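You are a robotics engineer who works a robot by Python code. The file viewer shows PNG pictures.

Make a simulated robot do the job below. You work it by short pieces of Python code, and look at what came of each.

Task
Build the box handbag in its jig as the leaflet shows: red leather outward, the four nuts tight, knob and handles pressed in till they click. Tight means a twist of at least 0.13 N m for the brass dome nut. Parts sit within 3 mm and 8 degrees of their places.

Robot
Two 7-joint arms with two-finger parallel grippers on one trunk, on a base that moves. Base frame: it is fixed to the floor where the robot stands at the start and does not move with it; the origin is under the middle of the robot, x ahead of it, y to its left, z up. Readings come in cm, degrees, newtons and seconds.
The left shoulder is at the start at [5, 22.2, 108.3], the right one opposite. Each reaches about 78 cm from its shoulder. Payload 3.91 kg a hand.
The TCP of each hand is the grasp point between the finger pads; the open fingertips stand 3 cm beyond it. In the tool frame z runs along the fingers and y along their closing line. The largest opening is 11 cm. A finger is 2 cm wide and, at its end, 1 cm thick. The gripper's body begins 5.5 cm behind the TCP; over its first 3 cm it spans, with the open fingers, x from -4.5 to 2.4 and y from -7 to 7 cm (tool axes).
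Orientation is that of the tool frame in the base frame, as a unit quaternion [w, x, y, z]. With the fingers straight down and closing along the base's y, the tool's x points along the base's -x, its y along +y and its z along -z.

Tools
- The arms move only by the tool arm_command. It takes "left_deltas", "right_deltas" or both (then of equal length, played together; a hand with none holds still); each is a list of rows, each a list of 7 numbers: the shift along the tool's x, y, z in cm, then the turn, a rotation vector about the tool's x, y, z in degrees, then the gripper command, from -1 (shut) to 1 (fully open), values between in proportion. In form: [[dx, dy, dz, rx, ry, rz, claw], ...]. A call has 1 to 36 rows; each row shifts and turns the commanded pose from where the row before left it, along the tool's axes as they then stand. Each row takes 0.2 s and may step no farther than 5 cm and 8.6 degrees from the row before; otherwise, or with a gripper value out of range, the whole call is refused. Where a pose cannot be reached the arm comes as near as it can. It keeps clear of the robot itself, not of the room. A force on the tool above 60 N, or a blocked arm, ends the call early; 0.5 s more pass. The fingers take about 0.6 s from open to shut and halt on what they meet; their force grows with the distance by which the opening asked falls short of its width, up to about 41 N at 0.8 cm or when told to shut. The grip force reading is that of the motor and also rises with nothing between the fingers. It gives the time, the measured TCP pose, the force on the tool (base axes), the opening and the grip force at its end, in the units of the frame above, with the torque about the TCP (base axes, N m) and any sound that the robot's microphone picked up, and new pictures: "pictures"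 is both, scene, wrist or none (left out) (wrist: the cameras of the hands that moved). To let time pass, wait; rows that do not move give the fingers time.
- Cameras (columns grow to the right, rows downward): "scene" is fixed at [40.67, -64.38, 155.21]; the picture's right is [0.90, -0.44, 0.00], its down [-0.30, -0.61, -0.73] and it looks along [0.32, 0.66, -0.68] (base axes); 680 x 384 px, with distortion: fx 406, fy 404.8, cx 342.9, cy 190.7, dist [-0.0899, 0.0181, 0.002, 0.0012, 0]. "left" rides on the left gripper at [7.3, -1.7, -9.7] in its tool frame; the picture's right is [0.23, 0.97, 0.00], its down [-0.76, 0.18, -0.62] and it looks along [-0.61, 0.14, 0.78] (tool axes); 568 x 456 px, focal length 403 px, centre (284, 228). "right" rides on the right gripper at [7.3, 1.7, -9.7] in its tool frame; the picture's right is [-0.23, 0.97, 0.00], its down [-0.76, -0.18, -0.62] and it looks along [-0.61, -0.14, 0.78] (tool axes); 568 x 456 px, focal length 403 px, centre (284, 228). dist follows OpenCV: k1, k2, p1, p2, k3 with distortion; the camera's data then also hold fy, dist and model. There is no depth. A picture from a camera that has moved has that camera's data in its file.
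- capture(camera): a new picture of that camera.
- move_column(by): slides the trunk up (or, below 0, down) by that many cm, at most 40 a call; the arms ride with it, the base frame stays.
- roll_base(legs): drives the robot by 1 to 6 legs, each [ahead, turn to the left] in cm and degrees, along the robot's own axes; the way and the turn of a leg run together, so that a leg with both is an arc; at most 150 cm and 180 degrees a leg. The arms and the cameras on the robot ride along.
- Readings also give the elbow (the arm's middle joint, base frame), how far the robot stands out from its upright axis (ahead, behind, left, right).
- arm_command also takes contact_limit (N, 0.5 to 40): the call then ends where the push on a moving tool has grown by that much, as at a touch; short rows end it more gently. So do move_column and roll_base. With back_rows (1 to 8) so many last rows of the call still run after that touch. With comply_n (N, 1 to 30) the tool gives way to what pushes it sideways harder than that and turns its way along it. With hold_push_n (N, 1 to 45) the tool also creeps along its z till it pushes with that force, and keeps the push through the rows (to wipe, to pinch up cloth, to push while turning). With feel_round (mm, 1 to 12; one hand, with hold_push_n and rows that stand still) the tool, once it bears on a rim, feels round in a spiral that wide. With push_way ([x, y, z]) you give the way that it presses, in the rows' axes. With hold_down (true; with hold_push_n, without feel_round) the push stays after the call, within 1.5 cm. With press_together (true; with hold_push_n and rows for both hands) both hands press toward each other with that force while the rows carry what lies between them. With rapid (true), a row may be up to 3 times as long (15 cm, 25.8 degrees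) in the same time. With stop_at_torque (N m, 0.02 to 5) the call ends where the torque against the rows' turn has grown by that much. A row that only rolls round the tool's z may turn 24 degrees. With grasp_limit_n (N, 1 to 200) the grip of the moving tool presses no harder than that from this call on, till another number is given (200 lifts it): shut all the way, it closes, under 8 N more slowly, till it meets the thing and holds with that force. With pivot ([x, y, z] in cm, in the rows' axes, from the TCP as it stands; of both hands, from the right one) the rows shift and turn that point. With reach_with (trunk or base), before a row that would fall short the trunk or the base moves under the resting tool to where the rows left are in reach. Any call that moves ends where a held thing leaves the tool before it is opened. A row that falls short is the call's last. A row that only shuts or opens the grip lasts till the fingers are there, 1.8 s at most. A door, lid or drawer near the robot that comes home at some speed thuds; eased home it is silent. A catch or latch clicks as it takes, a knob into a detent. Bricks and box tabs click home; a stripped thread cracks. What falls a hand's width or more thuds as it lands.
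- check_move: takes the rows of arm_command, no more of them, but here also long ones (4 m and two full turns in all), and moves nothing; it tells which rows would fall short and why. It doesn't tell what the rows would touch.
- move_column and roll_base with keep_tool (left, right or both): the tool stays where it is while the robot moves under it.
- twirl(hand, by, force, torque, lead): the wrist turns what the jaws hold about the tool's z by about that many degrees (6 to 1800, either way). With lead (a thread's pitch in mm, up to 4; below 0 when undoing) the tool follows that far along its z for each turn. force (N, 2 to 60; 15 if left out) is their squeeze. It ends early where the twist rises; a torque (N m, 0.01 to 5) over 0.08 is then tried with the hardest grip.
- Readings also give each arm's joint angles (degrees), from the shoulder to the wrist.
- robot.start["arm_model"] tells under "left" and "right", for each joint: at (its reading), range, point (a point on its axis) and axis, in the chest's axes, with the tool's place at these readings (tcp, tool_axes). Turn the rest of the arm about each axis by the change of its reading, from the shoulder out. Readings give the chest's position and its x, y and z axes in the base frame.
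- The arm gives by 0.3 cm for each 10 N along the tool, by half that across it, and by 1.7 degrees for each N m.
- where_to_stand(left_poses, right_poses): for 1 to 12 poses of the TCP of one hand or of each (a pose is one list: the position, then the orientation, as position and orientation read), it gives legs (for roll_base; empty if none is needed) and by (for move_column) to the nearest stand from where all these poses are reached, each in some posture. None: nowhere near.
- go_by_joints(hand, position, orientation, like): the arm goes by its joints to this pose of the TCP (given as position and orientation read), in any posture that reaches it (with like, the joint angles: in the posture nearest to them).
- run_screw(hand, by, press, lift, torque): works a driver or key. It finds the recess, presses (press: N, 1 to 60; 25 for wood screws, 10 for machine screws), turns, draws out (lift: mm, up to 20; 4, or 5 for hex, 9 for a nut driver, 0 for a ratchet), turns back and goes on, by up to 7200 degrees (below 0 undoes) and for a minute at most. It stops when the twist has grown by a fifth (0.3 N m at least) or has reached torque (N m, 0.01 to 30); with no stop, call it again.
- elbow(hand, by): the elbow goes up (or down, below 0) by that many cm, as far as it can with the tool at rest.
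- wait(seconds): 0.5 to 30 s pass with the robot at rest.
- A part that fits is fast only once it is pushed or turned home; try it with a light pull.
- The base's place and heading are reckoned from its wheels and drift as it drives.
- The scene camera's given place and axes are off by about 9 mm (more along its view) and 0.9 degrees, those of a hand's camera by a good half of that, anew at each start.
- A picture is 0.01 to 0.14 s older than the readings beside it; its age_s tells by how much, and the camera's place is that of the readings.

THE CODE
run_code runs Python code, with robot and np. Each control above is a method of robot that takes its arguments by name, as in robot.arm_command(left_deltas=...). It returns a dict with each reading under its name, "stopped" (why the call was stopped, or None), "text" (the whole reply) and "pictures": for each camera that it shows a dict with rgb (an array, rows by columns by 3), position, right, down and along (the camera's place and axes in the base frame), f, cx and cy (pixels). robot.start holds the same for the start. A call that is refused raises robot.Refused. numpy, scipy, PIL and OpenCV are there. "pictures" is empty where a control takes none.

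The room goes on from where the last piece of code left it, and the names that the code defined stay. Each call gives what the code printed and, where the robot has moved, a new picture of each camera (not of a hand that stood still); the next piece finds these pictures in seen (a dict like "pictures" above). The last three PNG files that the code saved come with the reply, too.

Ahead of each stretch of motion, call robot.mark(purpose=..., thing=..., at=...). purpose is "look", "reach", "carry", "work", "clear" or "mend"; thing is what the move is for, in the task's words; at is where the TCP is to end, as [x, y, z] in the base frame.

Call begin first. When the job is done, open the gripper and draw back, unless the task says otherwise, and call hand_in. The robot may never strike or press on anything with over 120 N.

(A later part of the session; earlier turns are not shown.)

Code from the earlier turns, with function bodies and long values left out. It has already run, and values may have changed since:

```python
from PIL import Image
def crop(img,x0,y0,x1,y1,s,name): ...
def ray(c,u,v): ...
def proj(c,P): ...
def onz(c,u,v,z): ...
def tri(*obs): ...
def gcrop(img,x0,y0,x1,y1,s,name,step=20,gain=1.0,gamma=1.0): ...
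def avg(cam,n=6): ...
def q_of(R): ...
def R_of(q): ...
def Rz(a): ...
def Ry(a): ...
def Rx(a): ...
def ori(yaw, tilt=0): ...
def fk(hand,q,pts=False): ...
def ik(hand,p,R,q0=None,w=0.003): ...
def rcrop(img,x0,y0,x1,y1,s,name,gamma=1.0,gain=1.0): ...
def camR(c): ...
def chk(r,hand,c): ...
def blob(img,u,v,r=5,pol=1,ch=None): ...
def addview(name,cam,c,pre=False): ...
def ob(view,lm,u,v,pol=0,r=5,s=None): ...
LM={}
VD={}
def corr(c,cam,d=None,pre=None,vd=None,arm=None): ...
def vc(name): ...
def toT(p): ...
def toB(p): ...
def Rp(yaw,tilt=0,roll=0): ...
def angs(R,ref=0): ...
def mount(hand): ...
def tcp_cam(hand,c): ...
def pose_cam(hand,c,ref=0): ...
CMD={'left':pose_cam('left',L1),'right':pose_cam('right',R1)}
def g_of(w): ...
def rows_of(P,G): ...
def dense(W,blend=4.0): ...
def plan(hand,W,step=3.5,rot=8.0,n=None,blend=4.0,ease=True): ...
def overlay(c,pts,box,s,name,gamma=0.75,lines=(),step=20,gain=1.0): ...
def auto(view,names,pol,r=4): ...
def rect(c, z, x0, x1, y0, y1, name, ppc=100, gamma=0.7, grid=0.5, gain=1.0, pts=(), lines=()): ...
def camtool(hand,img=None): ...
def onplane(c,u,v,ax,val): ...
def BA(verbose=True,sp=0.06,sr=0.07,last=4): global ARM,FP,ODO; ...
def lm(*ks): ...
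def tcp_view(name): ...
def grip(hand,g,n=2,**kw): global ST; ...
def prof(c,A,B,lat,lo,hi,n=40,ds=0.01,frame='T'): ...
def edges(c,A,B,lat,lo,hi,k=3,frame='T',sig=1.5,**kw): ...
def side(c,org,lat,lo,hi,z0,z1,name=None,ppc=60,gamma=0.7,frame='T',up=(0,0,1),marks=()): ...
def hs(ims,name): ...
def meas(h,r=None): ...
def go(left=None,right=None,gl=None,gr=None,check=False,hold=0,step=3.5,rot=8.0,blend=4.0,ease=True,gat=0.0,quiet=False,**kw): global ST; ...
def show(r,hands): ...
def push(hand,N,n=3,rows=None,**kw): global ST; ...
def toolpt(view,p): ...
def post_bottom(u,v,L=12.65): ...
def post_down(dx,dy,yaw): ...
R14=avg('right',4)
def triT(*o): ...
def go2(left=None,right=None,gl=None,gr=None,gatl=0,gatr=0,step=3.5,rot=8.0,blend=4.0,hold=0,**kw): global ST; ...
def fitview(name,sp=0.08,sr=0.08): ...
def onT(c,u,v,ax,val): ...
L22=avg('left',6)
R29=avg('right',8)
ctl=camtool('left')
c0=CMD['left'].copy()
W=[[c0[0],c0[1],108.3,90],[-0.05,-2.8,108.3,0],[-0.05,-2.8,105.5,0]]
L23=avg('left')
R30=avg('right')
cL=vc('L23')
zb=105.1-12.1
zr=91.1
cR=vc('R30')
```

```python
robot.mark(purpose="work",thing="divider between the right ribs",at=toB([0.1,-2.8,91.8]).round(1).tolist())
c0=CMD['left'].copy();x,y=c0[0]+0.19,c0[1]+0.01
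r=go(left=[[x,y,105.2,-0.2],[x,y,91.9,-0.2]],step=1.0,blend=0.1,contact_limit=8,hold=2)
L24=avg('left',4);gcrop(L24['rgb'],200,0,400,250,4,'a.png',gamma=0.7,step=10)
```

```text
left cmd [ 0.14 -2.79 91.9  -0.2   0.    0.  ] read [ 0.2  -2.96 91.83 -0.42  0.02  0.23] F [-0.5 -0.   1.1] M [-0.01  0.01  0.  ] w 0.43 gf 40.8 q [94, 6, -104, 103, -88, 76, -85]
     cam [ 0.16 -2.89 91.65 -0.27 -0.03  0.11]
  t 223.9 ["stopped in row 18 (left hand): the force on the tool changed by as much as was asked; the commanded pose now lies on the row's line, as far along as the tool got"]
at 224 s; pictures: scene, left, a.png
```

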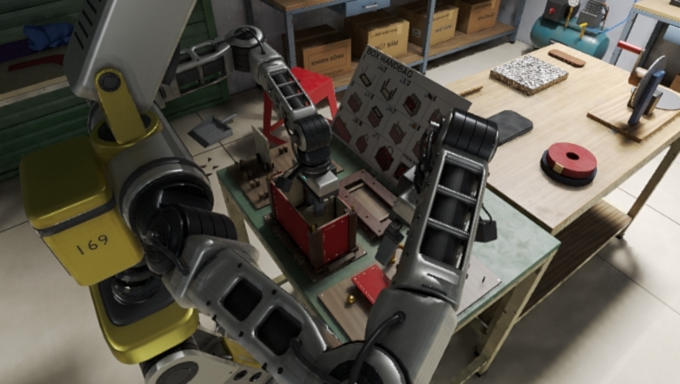

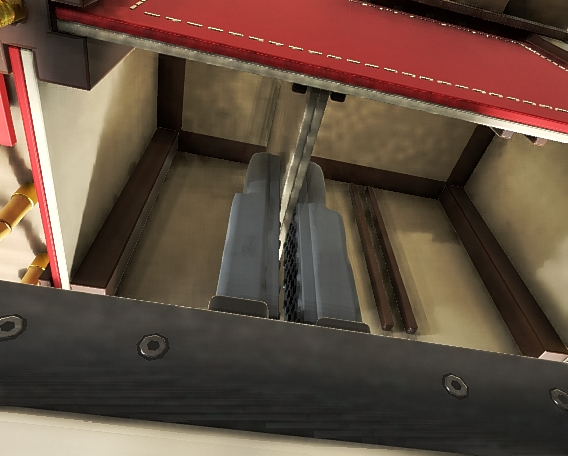

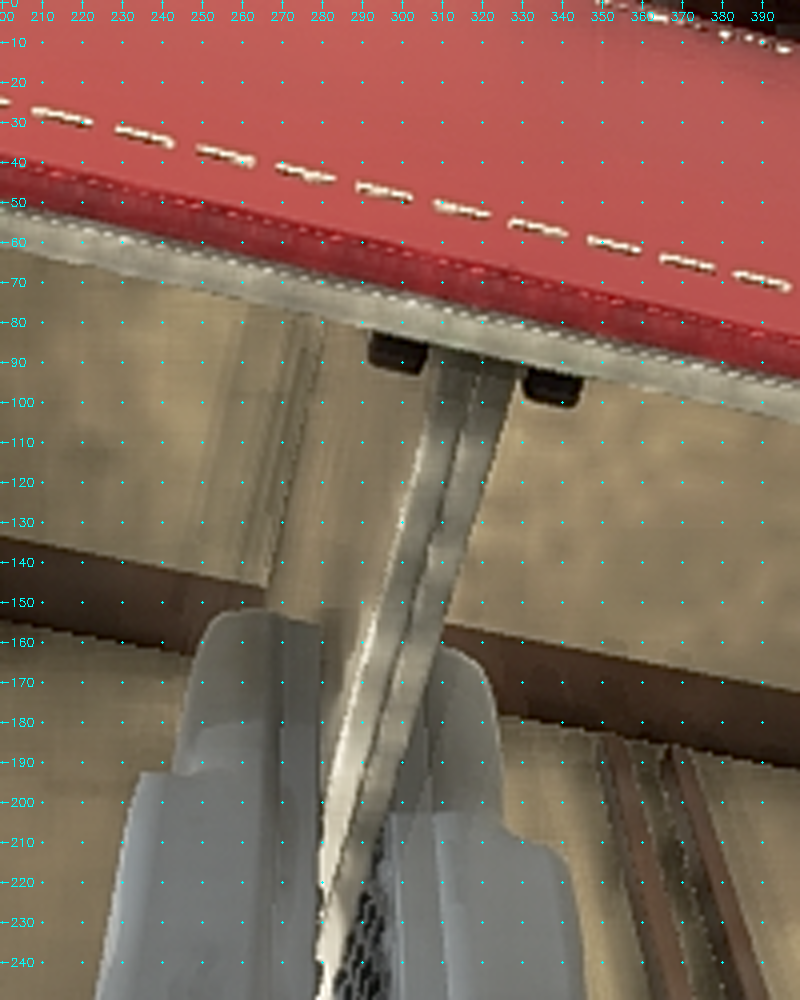

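```python
robot.mark(purpose="clear",thing="divider",at=toB([0.1,-2.8,100]).round(1).tolist())
r=grip('left',g_of(3.0),1)
robot.mark(purpose="reach",thing="second divider",at=toB([3.05,31.6,90.6]).round(1).tolist())
c0=CMD['left'].copy()
W=[[c0[0],c0[1],101,0],[3.0,31.6,101,90],[3.0,31.6,91.0,90]]
r=go(left=W,blend=3,gl=g_of(3.5),gat=0.3)
L25=avg('left',6);R31=avg('right',6)
gcrop(L25['rgb'],200,0,400,330,3.5,'b.png',gamma=0.7,step=10)
gcrop(R31['rgb'],190,190,350,320,5,'a.png',gamma=0.6,step=10)
```

```text
left cmd [ 0.14 -2.79 91.9  -0.2   0.    0.  ] read [ 0.2  -2.95 91.82 -0.42  0.02  0.23] F [ 0.3 -0.3  0.2] M [ 0.02 -0.    0.  ] w 3.03 gf 0.0 q [94, 6, -104, 103, -88, 76, -85]
     cam [ 0.16 -2.88 91.65 -0.26 -0.04  0.12]
  t 224.4 []
left cmd [ 3.  31.6 91.  90.   0.   0. ] read [ 3.21 31.52 90.84 89.93  0.27  0.39] F [ 0.7 -0.3  0. ] M [-0.05  0.01  0.  ] w 3.5 gf 0.0 q [100, 69, -113, 118, -93, 76, -42]
     cam [ 3.12 31.51 90.84 89.96  0.27  0.34]
  t 228.4 []
at 228 s; pictures: scene, left, b.png, a.png
```

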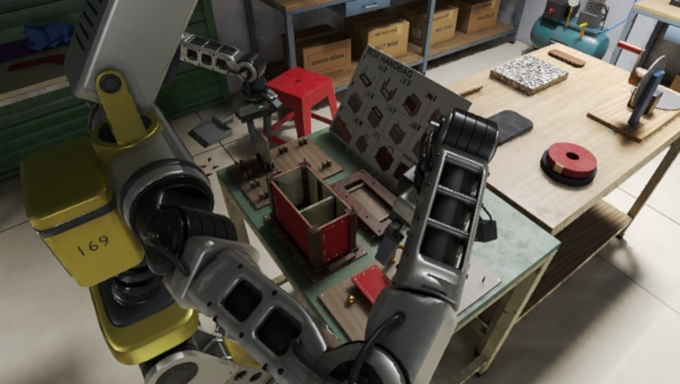

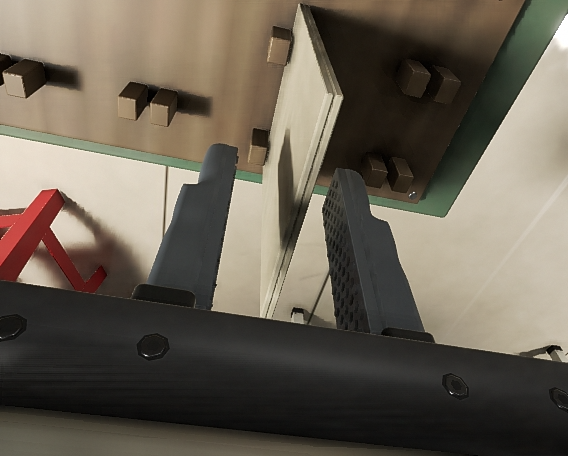

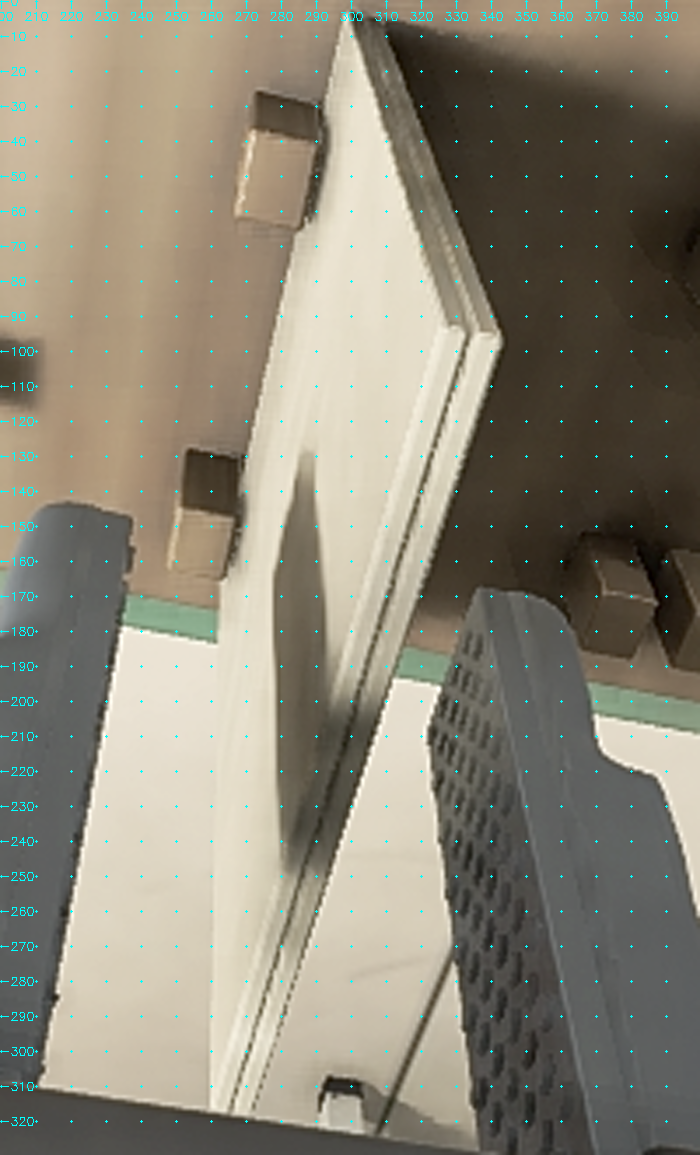

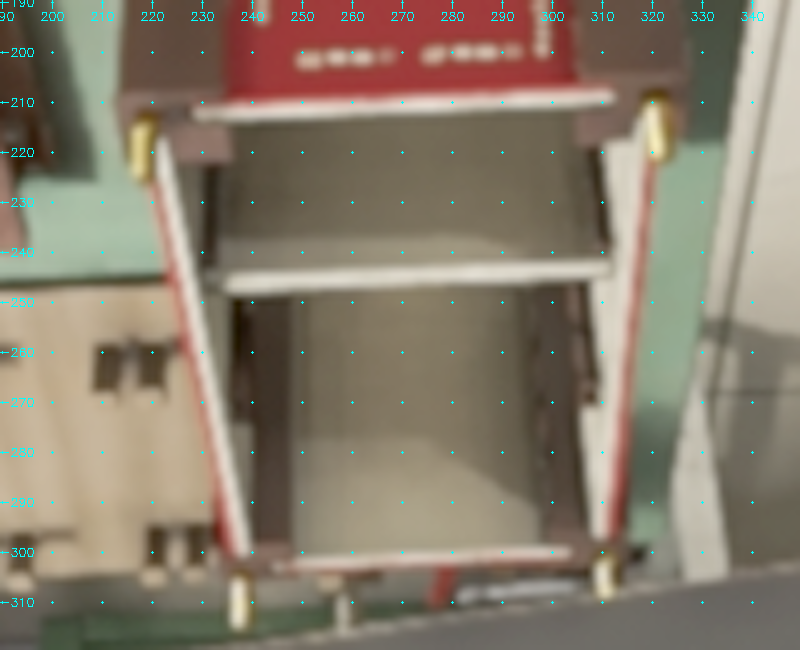

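```python
r=grip('left',-1,3)
robot.mark(purpose="carry",thing="second divider to the left ribs",at=toB([0,3.15,91.8]).round(1).tolist())
c0=CMD['left'].copy()
W=[[c0[0],c0[1],108.3,90],[-0.05,3.15,108.3,-0.3],[-0.05,3.15,105.5,-0.3]]
r=go(left=W,blend=[3,1])
L26=avg('left');R32=avg('right');addview('R32','right',R32);VD['R32']=VD['R30']
auto('R32',['fNR','fhNR','fhNL','fNL'],-1,5);auto('R32',['jFR','jNR','tNL'],1,5);fitview('R32')
addview('L26','left',L26);auto('L26',['fNR','fhNR','fNL','fFR','fhFR'],-1,6);auto('L26',['rFR','tFL'],1,5);fitview('L26');cL=vc('L26');print(tcp_view('L26'))
overlay(cL,LM,(100,0,420,260),4,'b.png',step=10,gamma=0.6)
zb=tcp_view('L26')[2]-12.1
print('linings',edges(cL,[5,-1.5,92.1],[5,0.5,92.1],[1,0,0],-.6,.6,k=4),edges(cL,[-5,5,92.1],[-5,7,92.1],[1,0,0],-.6,.6,k=4))
print('div lower edge y',[edges(cL,[x,3,zb],[x+1,3,zb],[0,1,0],-.5,.5,k=1) for x in (-3.8,-2,0,2.5)])
cR=vc('R32')
print('R ends',edges(cR,[4.6,2.9,96],[4.6,2.9,97.5],[1,0,0],-.6,.6,k=2),edges(cR,[-4.6,2.9,95],[-4.6,2.9,97],[1,0,0],-.6,.6,k=1))
rect(cL,zr,-6,6,-4,8,'a.png',ppc=80,gamma=0.5)
```

```text
left cmd [ 3.  31.6 91.  90.   0.   0. ] read [ 3.18 31.53 90.84 89.93  0.24 -0.1 ] F [ 0.1 -1.1 -0.9] M [0.   0.02 0.04] w 0.42 gf 40.8 q [100, 69, -113, 118, -93, 76, -42]
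     cam [ 3.05 31.47 90.81 89.98  0.05 -0.03]
  t 229.3 []
left cmd [ -0.05   3.15 105.5   -0.3    0.     0.  ] read [  0.21   3.26 105.35  -0.42  -0.11   0.12] F [ 0.   0.2 -0.2] M [ 0.02 -0.03 -0.04] w 0.42 gf 40.9 q [108, 20, -91, 111, -72, 89, -90]
     cam [  0.09   3.19 105.38  -0.32   0.05   0.08]
  t 233.6 []
R32 vd [ 0.006 -0.017  0.032  0.031  0.005 -0.037] rms 0.37 []
L26 vd [-0.081  0.005 -0.025  0.008  0.084 -0.103] rms 0.99 [('fNL', [-0.4, 3.4])]
[ -0.043   3.136 105.345  -0.423  -0.037   0.095]
linings [(-0.21, 28.0), (0.0, -37.2), (0.1, 16.2), (0.31, 28.7)] [(0.07, -14.9), (0.14, 39.9), (0.29, 16.3), (0.36, -59.3)]
div lower edge y [[(-0.06, 26.9)], [(-0.08, 26.9)], [(-0.1, 30.8)], [(-0.13, 28.2)]]
R ends [(-0.01, 0.3), (0.29, -4.9)] [(0.07, 4.4)]
at 234 s; pictures: scene, left, b.png, a.png
```

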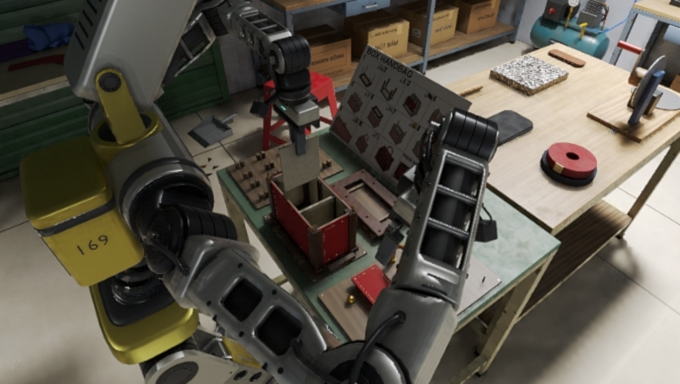

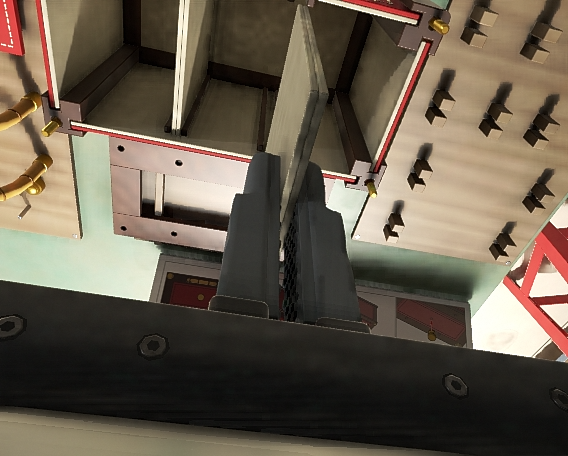

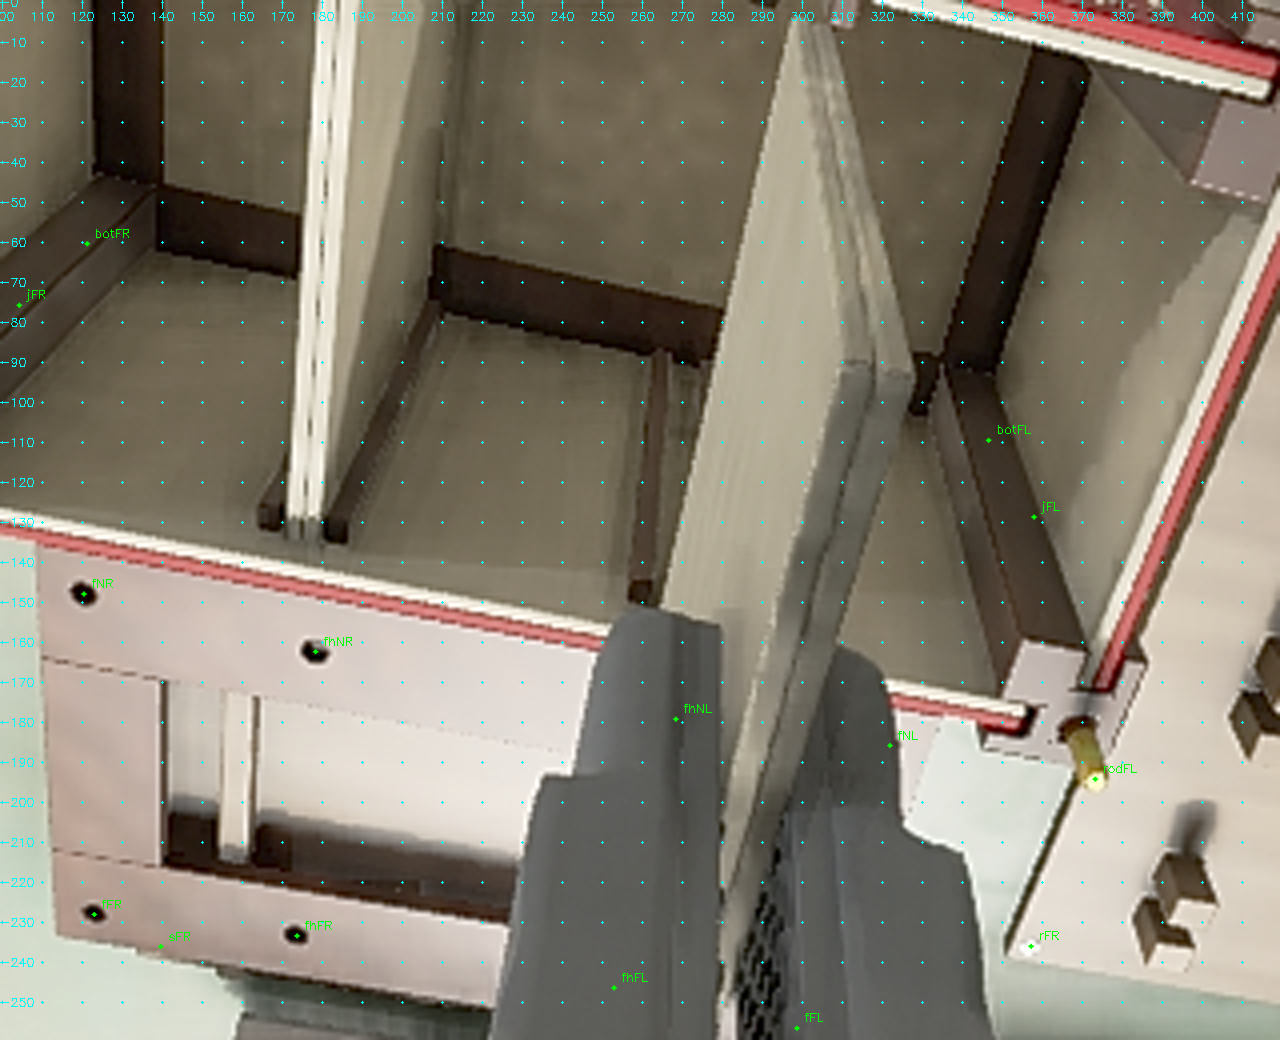

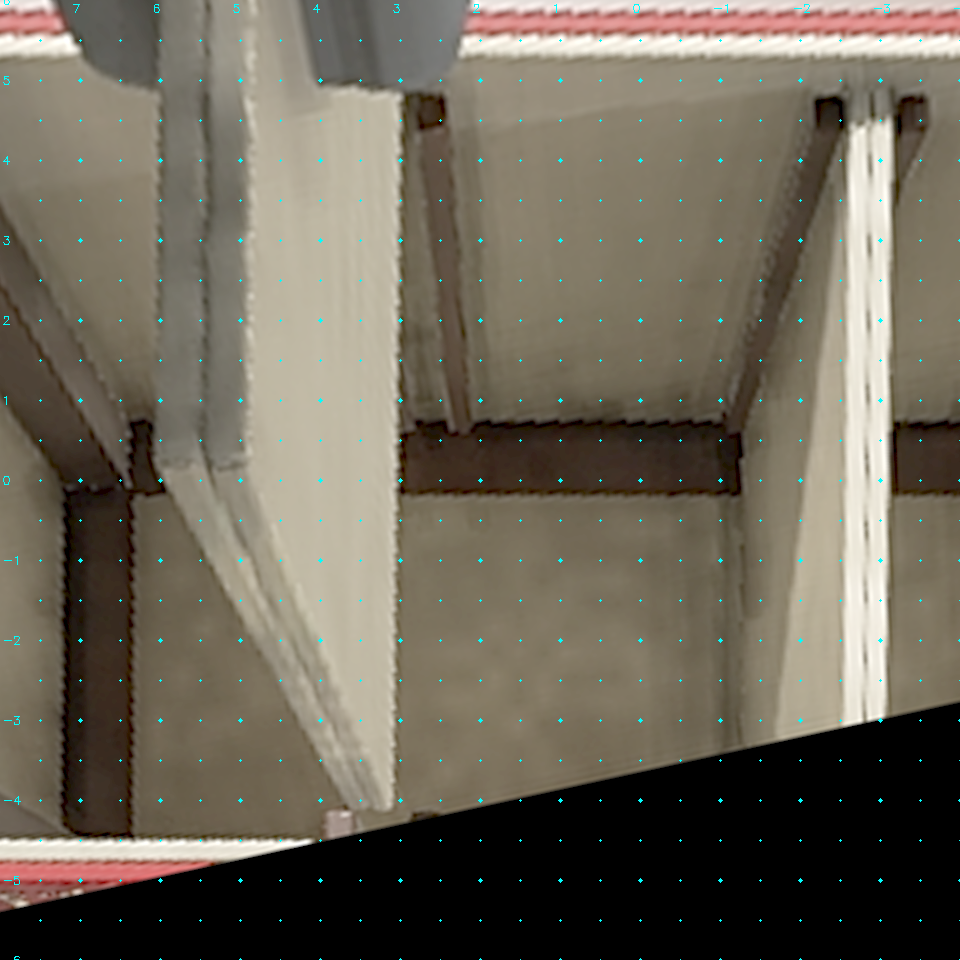

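```python
print(toT(onz(cL,319,91.5,105.0)),toT(onz(cL,303,4.5,zb)))
robot.mark(purpose="work",thing="second divider between the left ribs",at=toB([-0.2,3.2,91.8]).round(1).tolist())
c0=CMD['left'].copy();x,y=c0[0]-0.15,c0[1]+0.03
r=go(left=[[x,y,105.2,-0.3],[x,y,91.7,-0.3]],step=1.0,blend=0.1,contact_limit=8,hold=2)
L27=avg('left',4);gcrop(L27['rgb'],200,0,400,250,4,'a.png',gamma=0.7,step=10)
```

```text
[ -4.394   3.183 105.   ] [-4.456  3.224 93.245]
left cmd [-0.2   3.18 91.7  -0.3   0.    0.  ] read [-0.09  3.09 91.82 -0.19  0.02  0.23] F [-0.5  1.7  6.9] M [0.09 0.03 0.08] w 0.42 gf 41.0 q [95, 18, -104, 113, -91, 76, -86]
     cam [-0.13  3.17 91.8  -0.07 -0.06  0.19]
  t 239.7 []
at 240 s; pictures: scene, left, a.png
```

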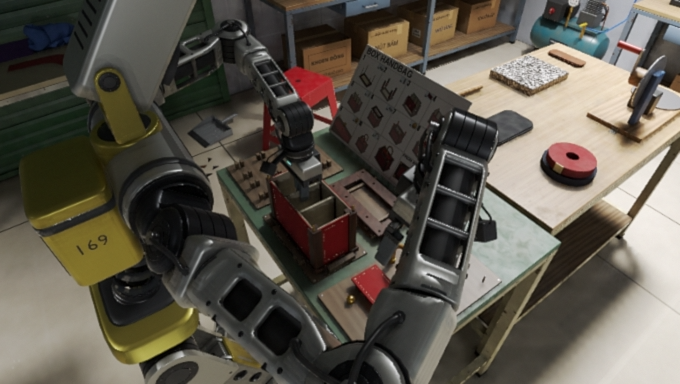

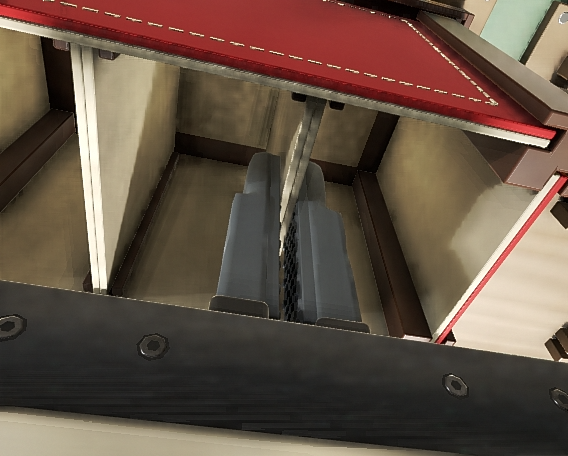

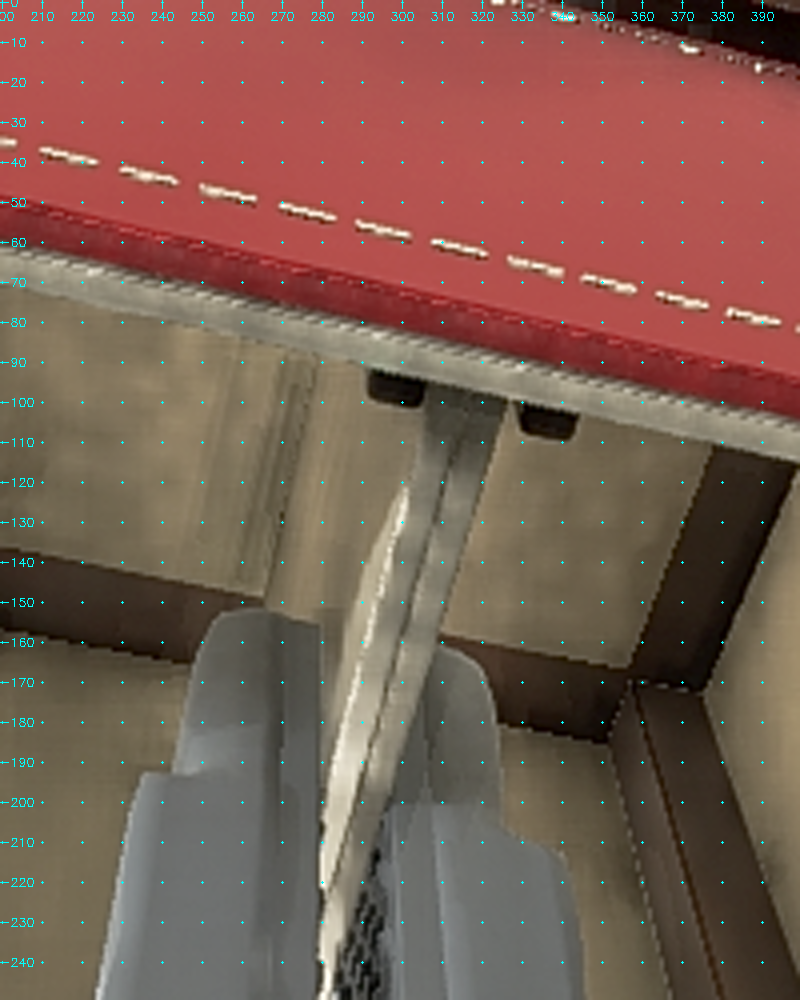

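```python
for k in ['fNL','fNR','fFL','fFR','fhNL','fhNR','fhFL','fhFR','lid']: print(k,toT(LM[k]).round(2))
zf=LM['fNL'][2]
a=rect(vc('L1'),zf,10,26,-13,13,None,ppc=45,grid=1);b=rect(vc('R1'),zf,10,26,-13,13,None,ppc=45,grid=1)
Image.fromarray(np.vstack([a,b])).save('a.png')
a=side(vc('L7'),[0,10.95,0],[1,0,0],10,26,76,83,None,ppc=70);b=side(vc('R17'),[0,-10.75,0],[1,0,0],10,26,76,83,None,ppc=70)
Image.fromarray(np.vstack([a,b])).save('b.png')
gcrop(R14['rgb'],460,0,568,100,8,'c.png',gamma=0.6,step=10)
```

```text
fNL [13.01 10.11 80.36]
fNR [12.99 -9.84 80.36]
fFL [23.01 10.1  80.35]
fFR [23.   -9.88 80.33]
fhNL [13.4   4.62 80.35]
fhNR [13.39 -4.36 80.35]
fhFL [22.6   4.6  80.34]
fhFR [22.57 -4.37 80.35]
lid [  2.5  -25.92  80.69]
at 240 s; pictures: a.png, b.png, c.png
```

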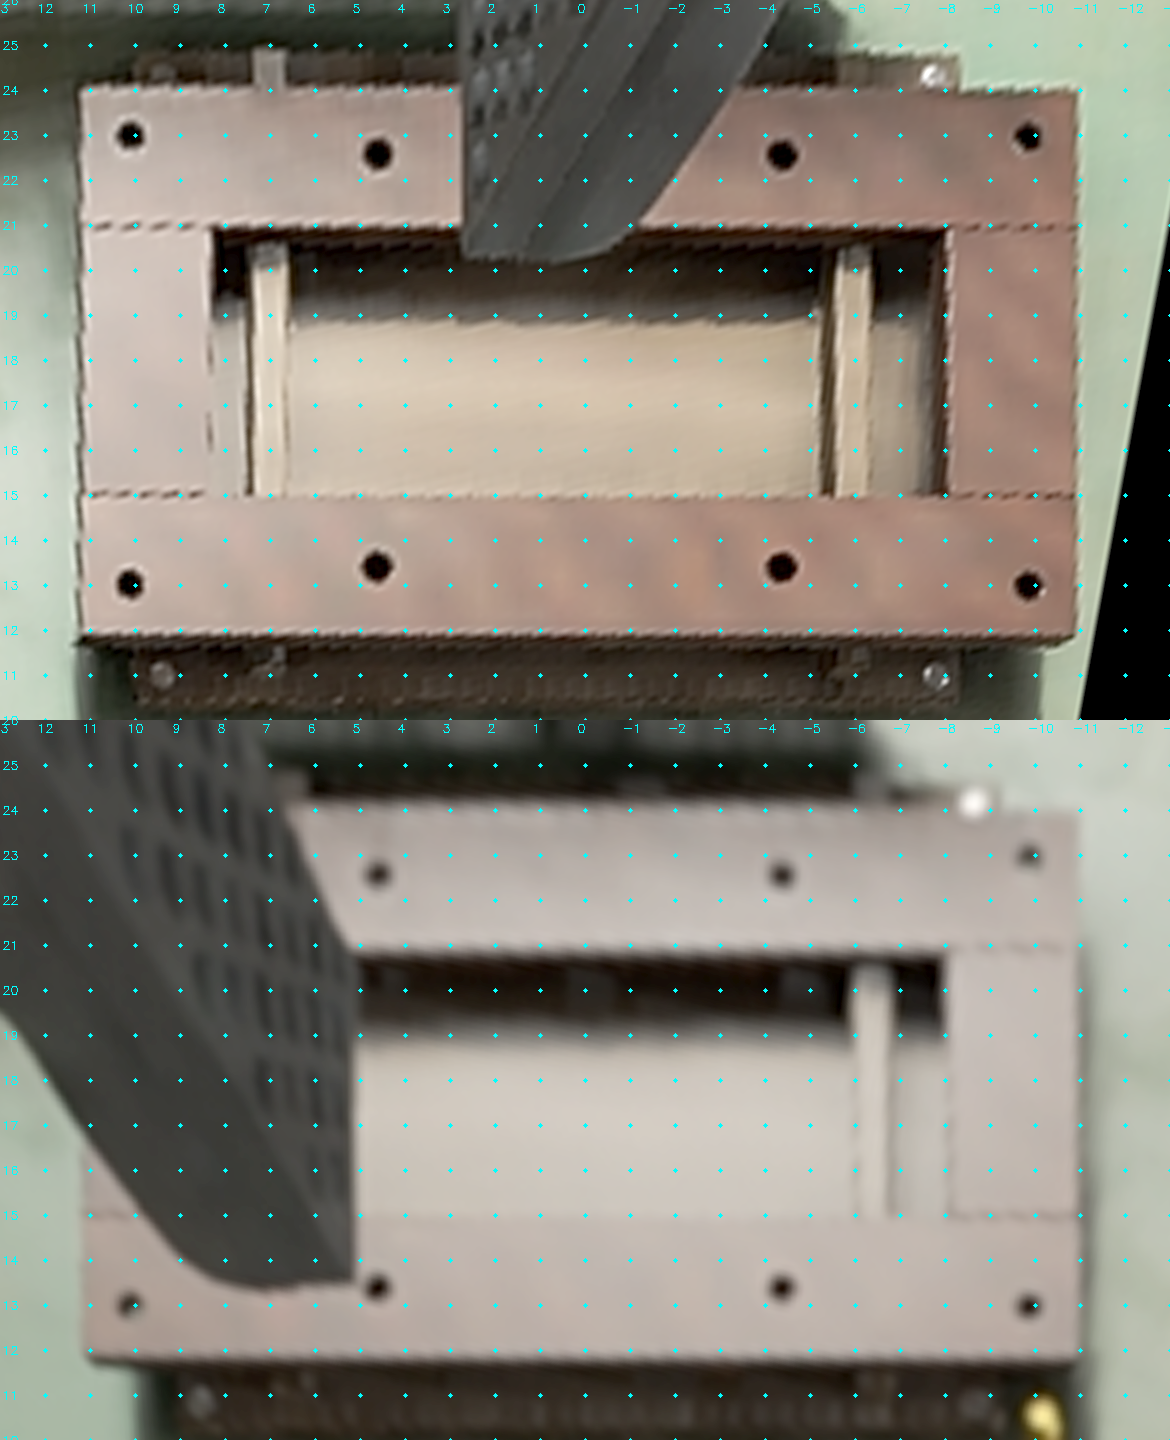

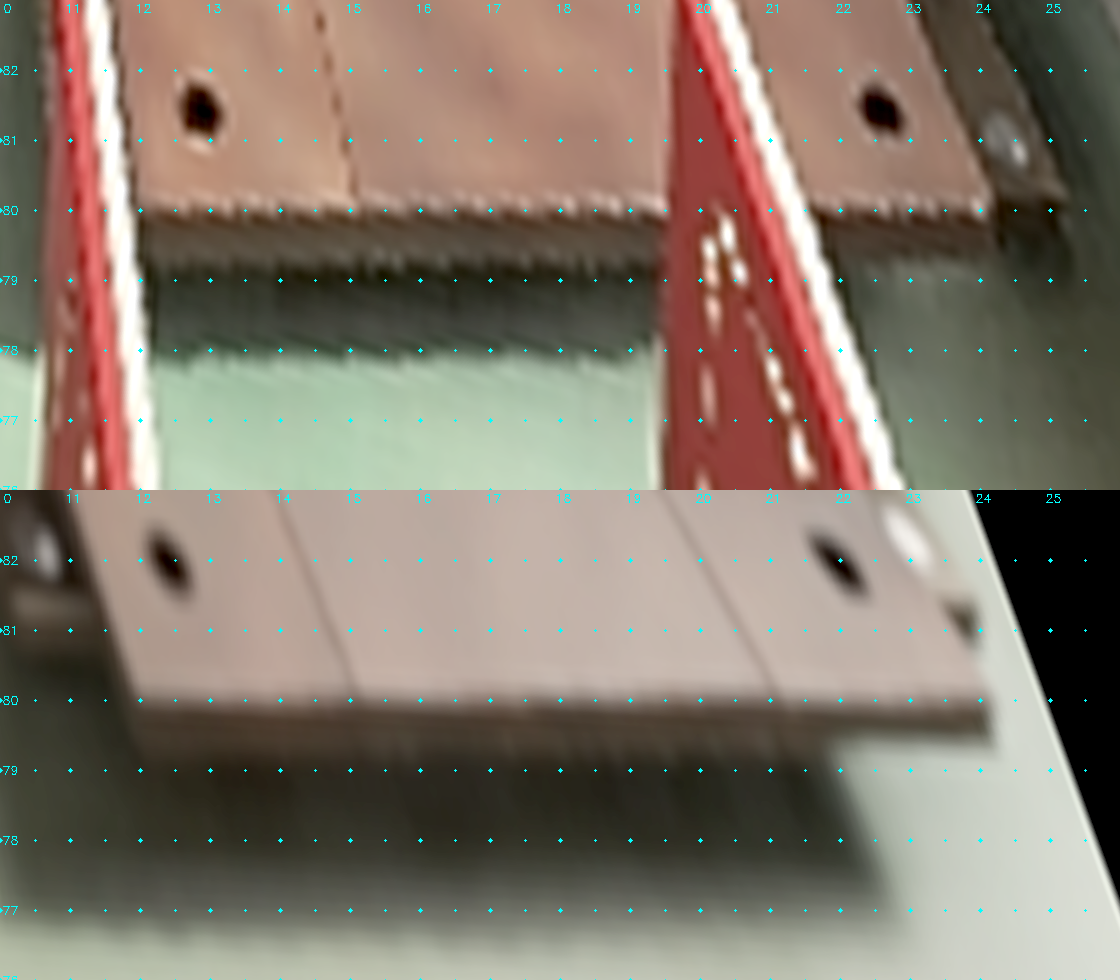

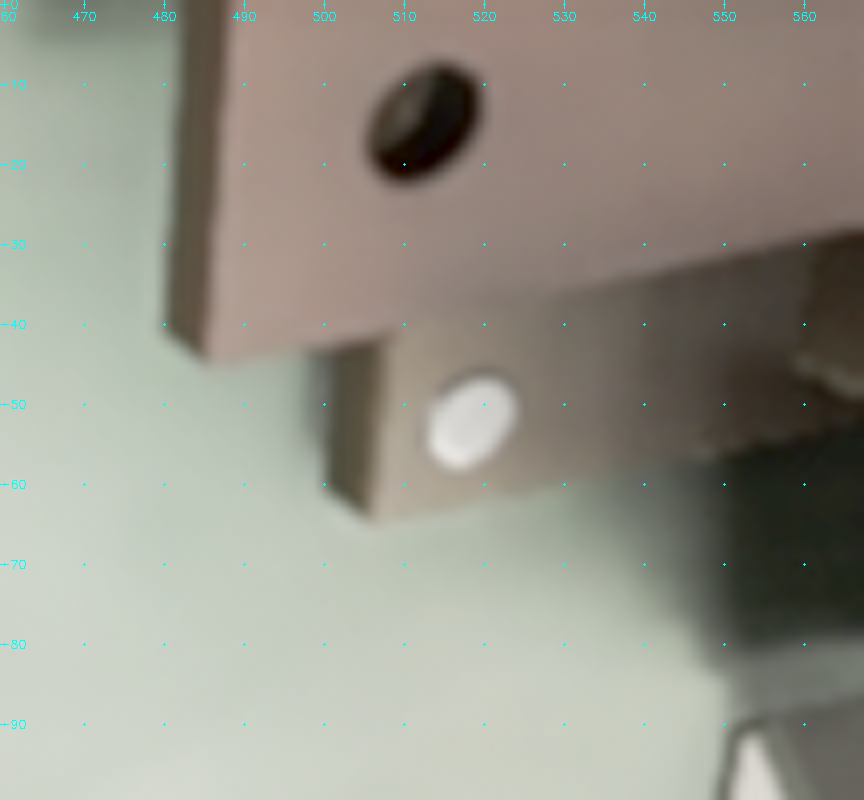

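```python
c=vc('R19')
print([onT(c,u,v,1,-2.15).round(2) for u,v in ((280,252),(280,270),(282,275),(282,290))])
c0=CMD['left'].copy()
W=[[c0[0],c0[1],100,0],[13.6,0.12,100,90],[13.6,0.12,82,90]]
PP=go(left=W,blend=3,check=True)
print('leaflet bottom',[toT(onz(vc('L1'),u,v,77.8)).round(1) for u,v in ((350,205),(140,168))])
```

```text
[array([-0.69, -2.15, 97.94]), array([-0.61, -2.15, 99.74]), array([ -0.75,  -2.15, 100.23]), array([ -0.68,  -2.15, 101.63])]
rows 20 every row is in reach
leaflet bottom [array([27.3, 35. , 77.8]), array([28.1,  3.3, 77.8])]
at 240 s; pictures: scene
```

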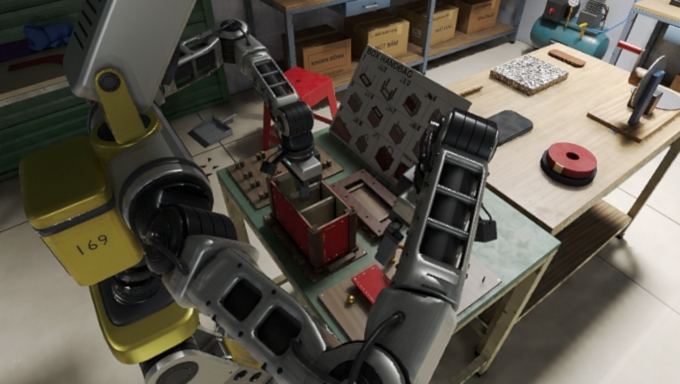

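```python
robot.mark(purpose="clear",thing="second divider",at=toB([-0.2,3.2,100]).round(1).tolist())
r=grip('left',g_of(3.0),1)
robot.mark(purpose="reach",thing="top frame",at=toB([13.45,0.12,81.9]).round(1).tolist())
W=[[c0[0],c0[1],100,0],[13.42,0.15,100,90],[13.42,0.15,82.1,90]]
r=go(left=W,blend=3,gl=g_of(5.3),gat=0.3)
L28=avg('left',6);addview('L28','left',L28);R33=avg('right',8);addview('R33','right',R33);VD['R33']=VD['R32']
overlay(vc('L28'),LM,(0,0,568,340),2.2,'b.png',gamma=0.7)
gcrop(R33['rgb'],190,190,350,320,5,'a.png',gamma=0.6,step=10)
```

```text
left cmd [-0.2   3.18 91.7  -0.3   0.    0.  ] read [-0.09  3.1  91.82 -0.3   0.12  0.11] F [-0.8  0.6  0.6] M [ 0.01 -0.    0.01] w 3.02 gf 0.1 q [95, 18, -104, 113, -91, 76, -86]
     cam [-0.14  3.18 91.8  -0.13 -0.07  0.17]
  t 240.7 []
left cmd [13.42  0.15 82.1  90.    0.    0.  ] read [13.41  0.15 81.82 89.6   0.16 -0.01] F [0.2 1.3 1.8] M [ 0.01 -0.05  0.07] w 5.29 gf 0.1 q [84, 3, -112, 68, -87, 67, -25]
     cam [13.28  0.27 81.88 89.74  0.28 -0.08]
  t 245.1 []
at 245 s; pictures: scene, left, b.png, a.png
```

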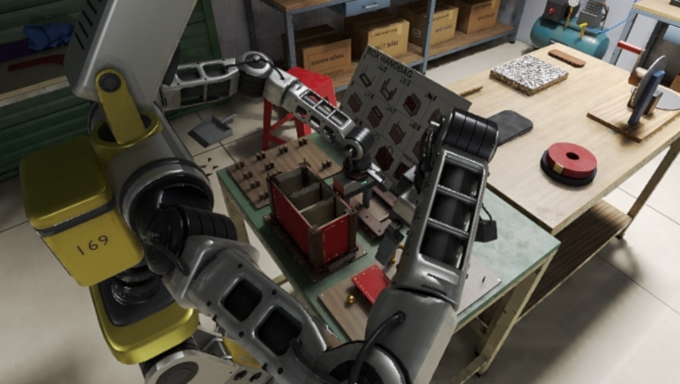

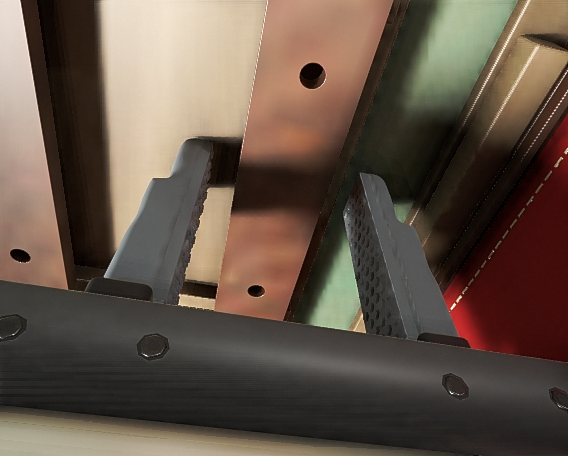

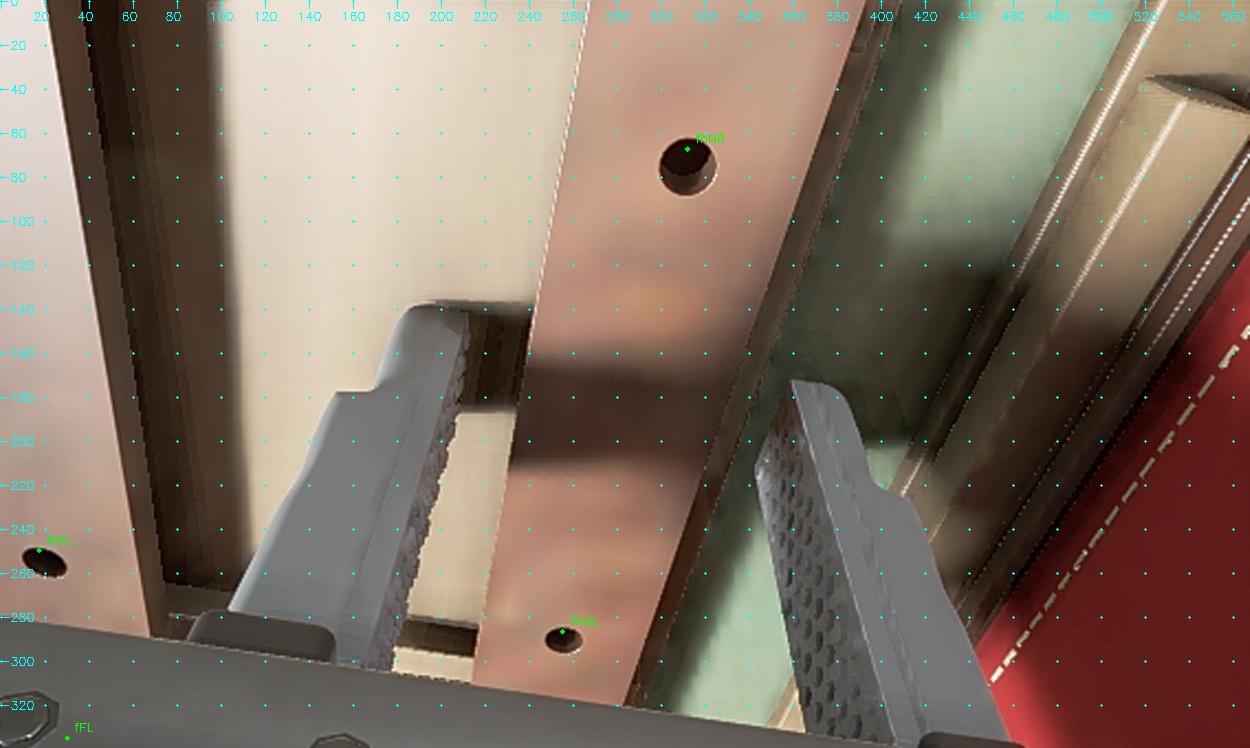

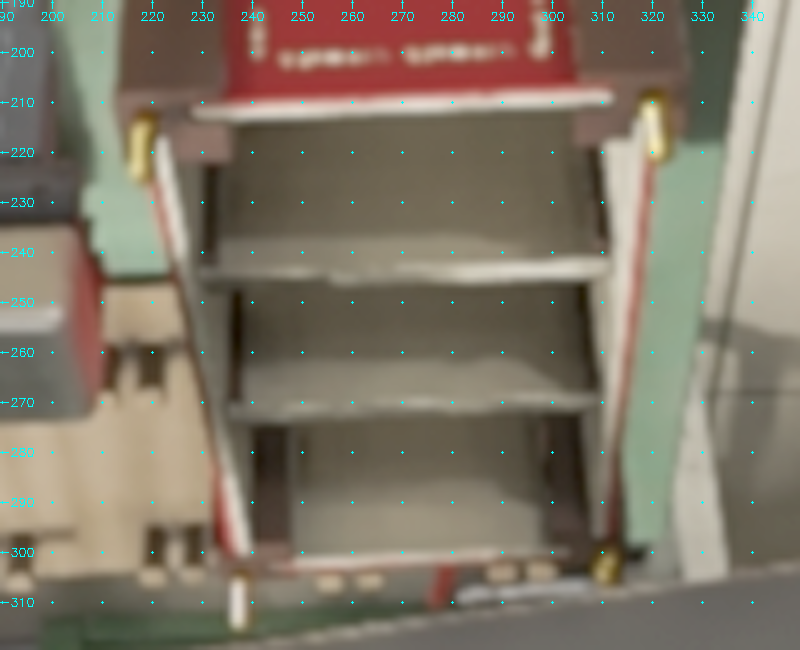

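```python
ctl=camtool('left')
for z in (1.1,1.3,1.5):
    P=[onplane(ctl,u,v,2,z) for u,v in ((312,75.3),(255.5,290.3),(19.3,255))];print(z,np.round(P,2).tolist(),np.linalg.norm(P[0]-P[1]),np.linalg.norm(P[2]-P[1]))
c0=CMD['left'].copy()
r=go(left=[[c0[0]+0.08,c0[1],c0[2]+0.35,90.2]],ease=False,quiet=True)
r=grip('left',-1,3)
L29=avg('left',6);gcrop(L29['rgb'],0,0,420,330,3,'a.png',gamma=0.7)
```

```text
1.1 [[4.48, -0.17, 1.1], [-4.13, -0.15, 1.1], [-4.18, -8.99, 1.1]] 8.614430074470114 8.840611560916225
1.3 [[4.43, -0.14, 1.3], [-4.34, -0.12, 1.3], [-4.4, -9.12, 1.3]] 8.770394403281465 9.000670907438343
1.5 [[4.37, -0.11, 1.5], [-4.56, -0.09, 1.5], [-4.62, -9.25, 1.5]] 8.926358732092808 9.160730253960457
left cmd [13.5   0.15 82.45 90.2   0.    0.  ] read [13.59  0.11 82.2  90.18  0.15 -0.17] F [-0.3 -0.8 -1.4] M [-0.05  0.02  0.01] w 3.01 gf 40.5 q [85, 3, -112, 68, -86, 67, -25]
     cam [13.54  0.12 82.23 90.2   0.23 -0.17]
  t 246.6 []
at 247 s; pictures: scene, left, a.png
```

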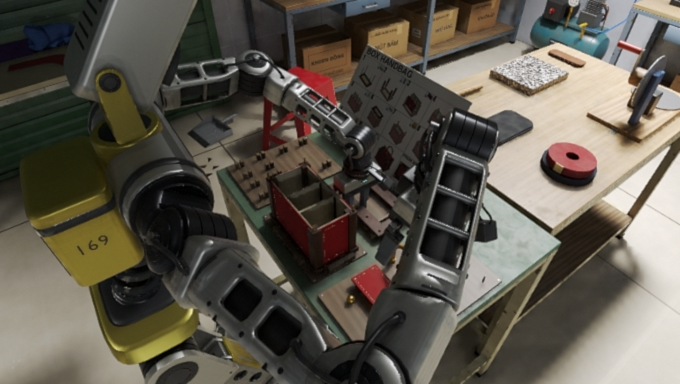

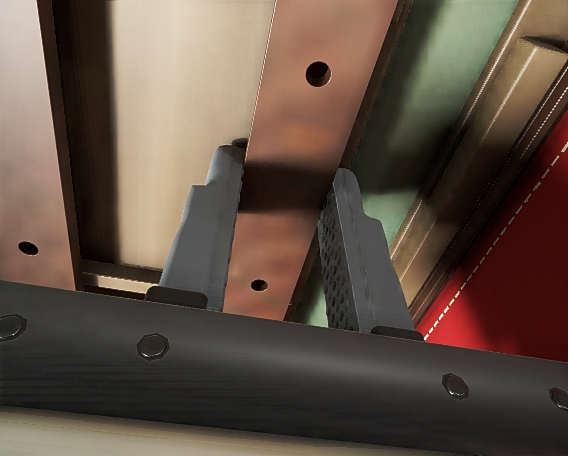

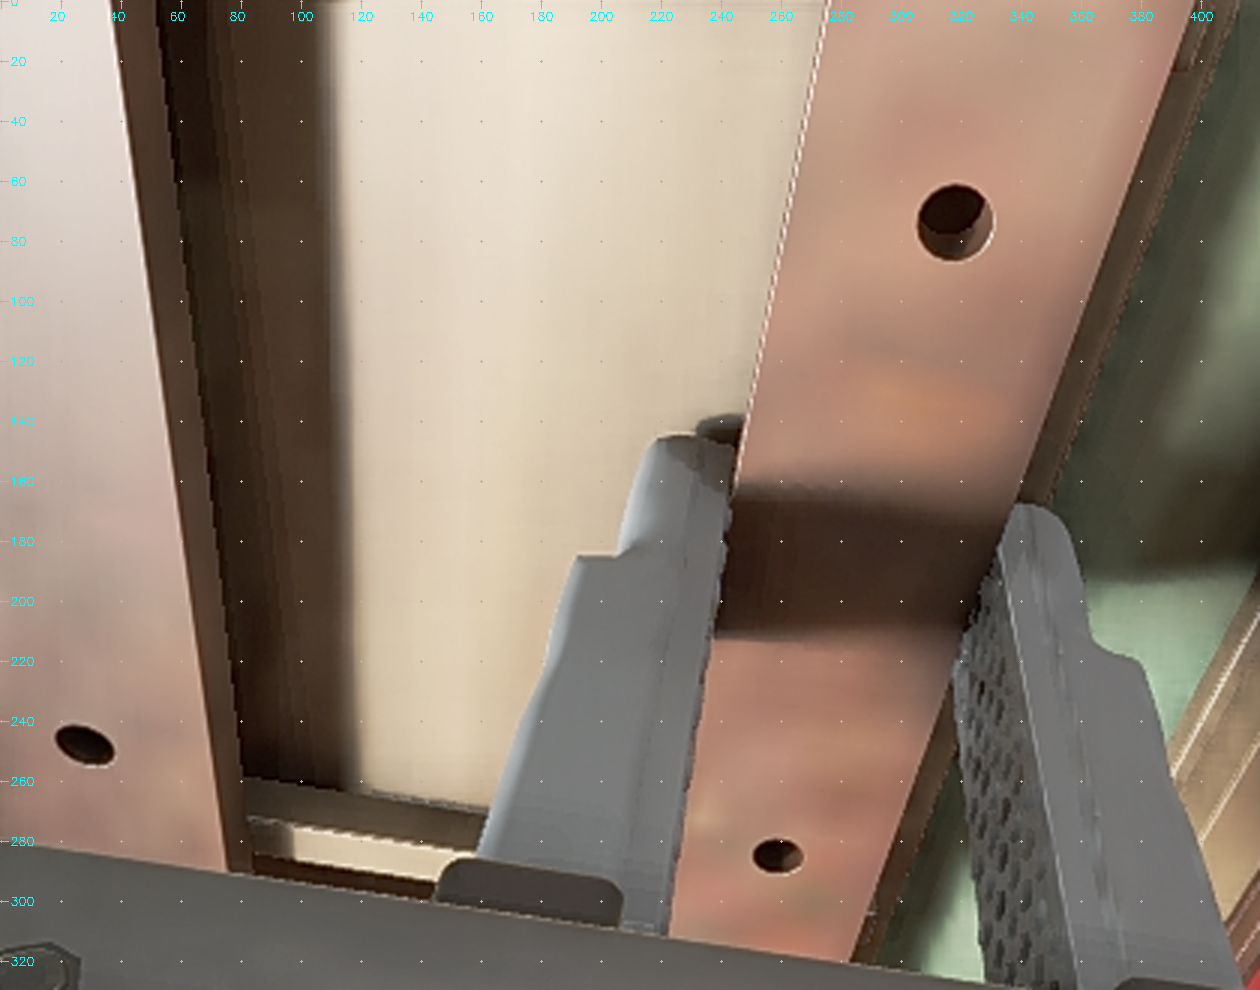

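```python
robot.mark(purpose="carry",thing="top frame onto the rods",at=toB([-4.55,0.2,94.8]).round(1).tolist())
c0=CMD['left'].copy()
W=[[c0[0],c0[1],101,90.2],[-4.5,0.2,100,89.8],[-4.5,0.2,97.9,89.8]]
r=go(left=W,blend=[3,1])
L30=avg('left',8);addview('L30','left',L30);R34=avg('right',10);addview('R34','right',R34);VD['R34']=VD['R32']
gcrop(L30['rgb'],0,0,568,330,2.3,'b.png',gamma=0.7)
overlay(vc('R34'),LM,(190,170,350,320),6,'a.png',gamma=0.7,step=10)
```

```text
left cmd [-4.5  0.2 97.9 89.8  0.   0. ] read [-4.32  0.05 97.66 89.76  0.42  0.21] F [ 0.6 -0.4 -1. ] M [0.01 0.04 0.  ] w 3.01 gf 40.5 q [108, 11, -102, 117, -78, 75, 11]
     cam [-4.57  0.08 97.73 89.81  0.42  0.22]
  t 249.6 []
at 250 s; pictures: scene, left, b.png, a.png
```

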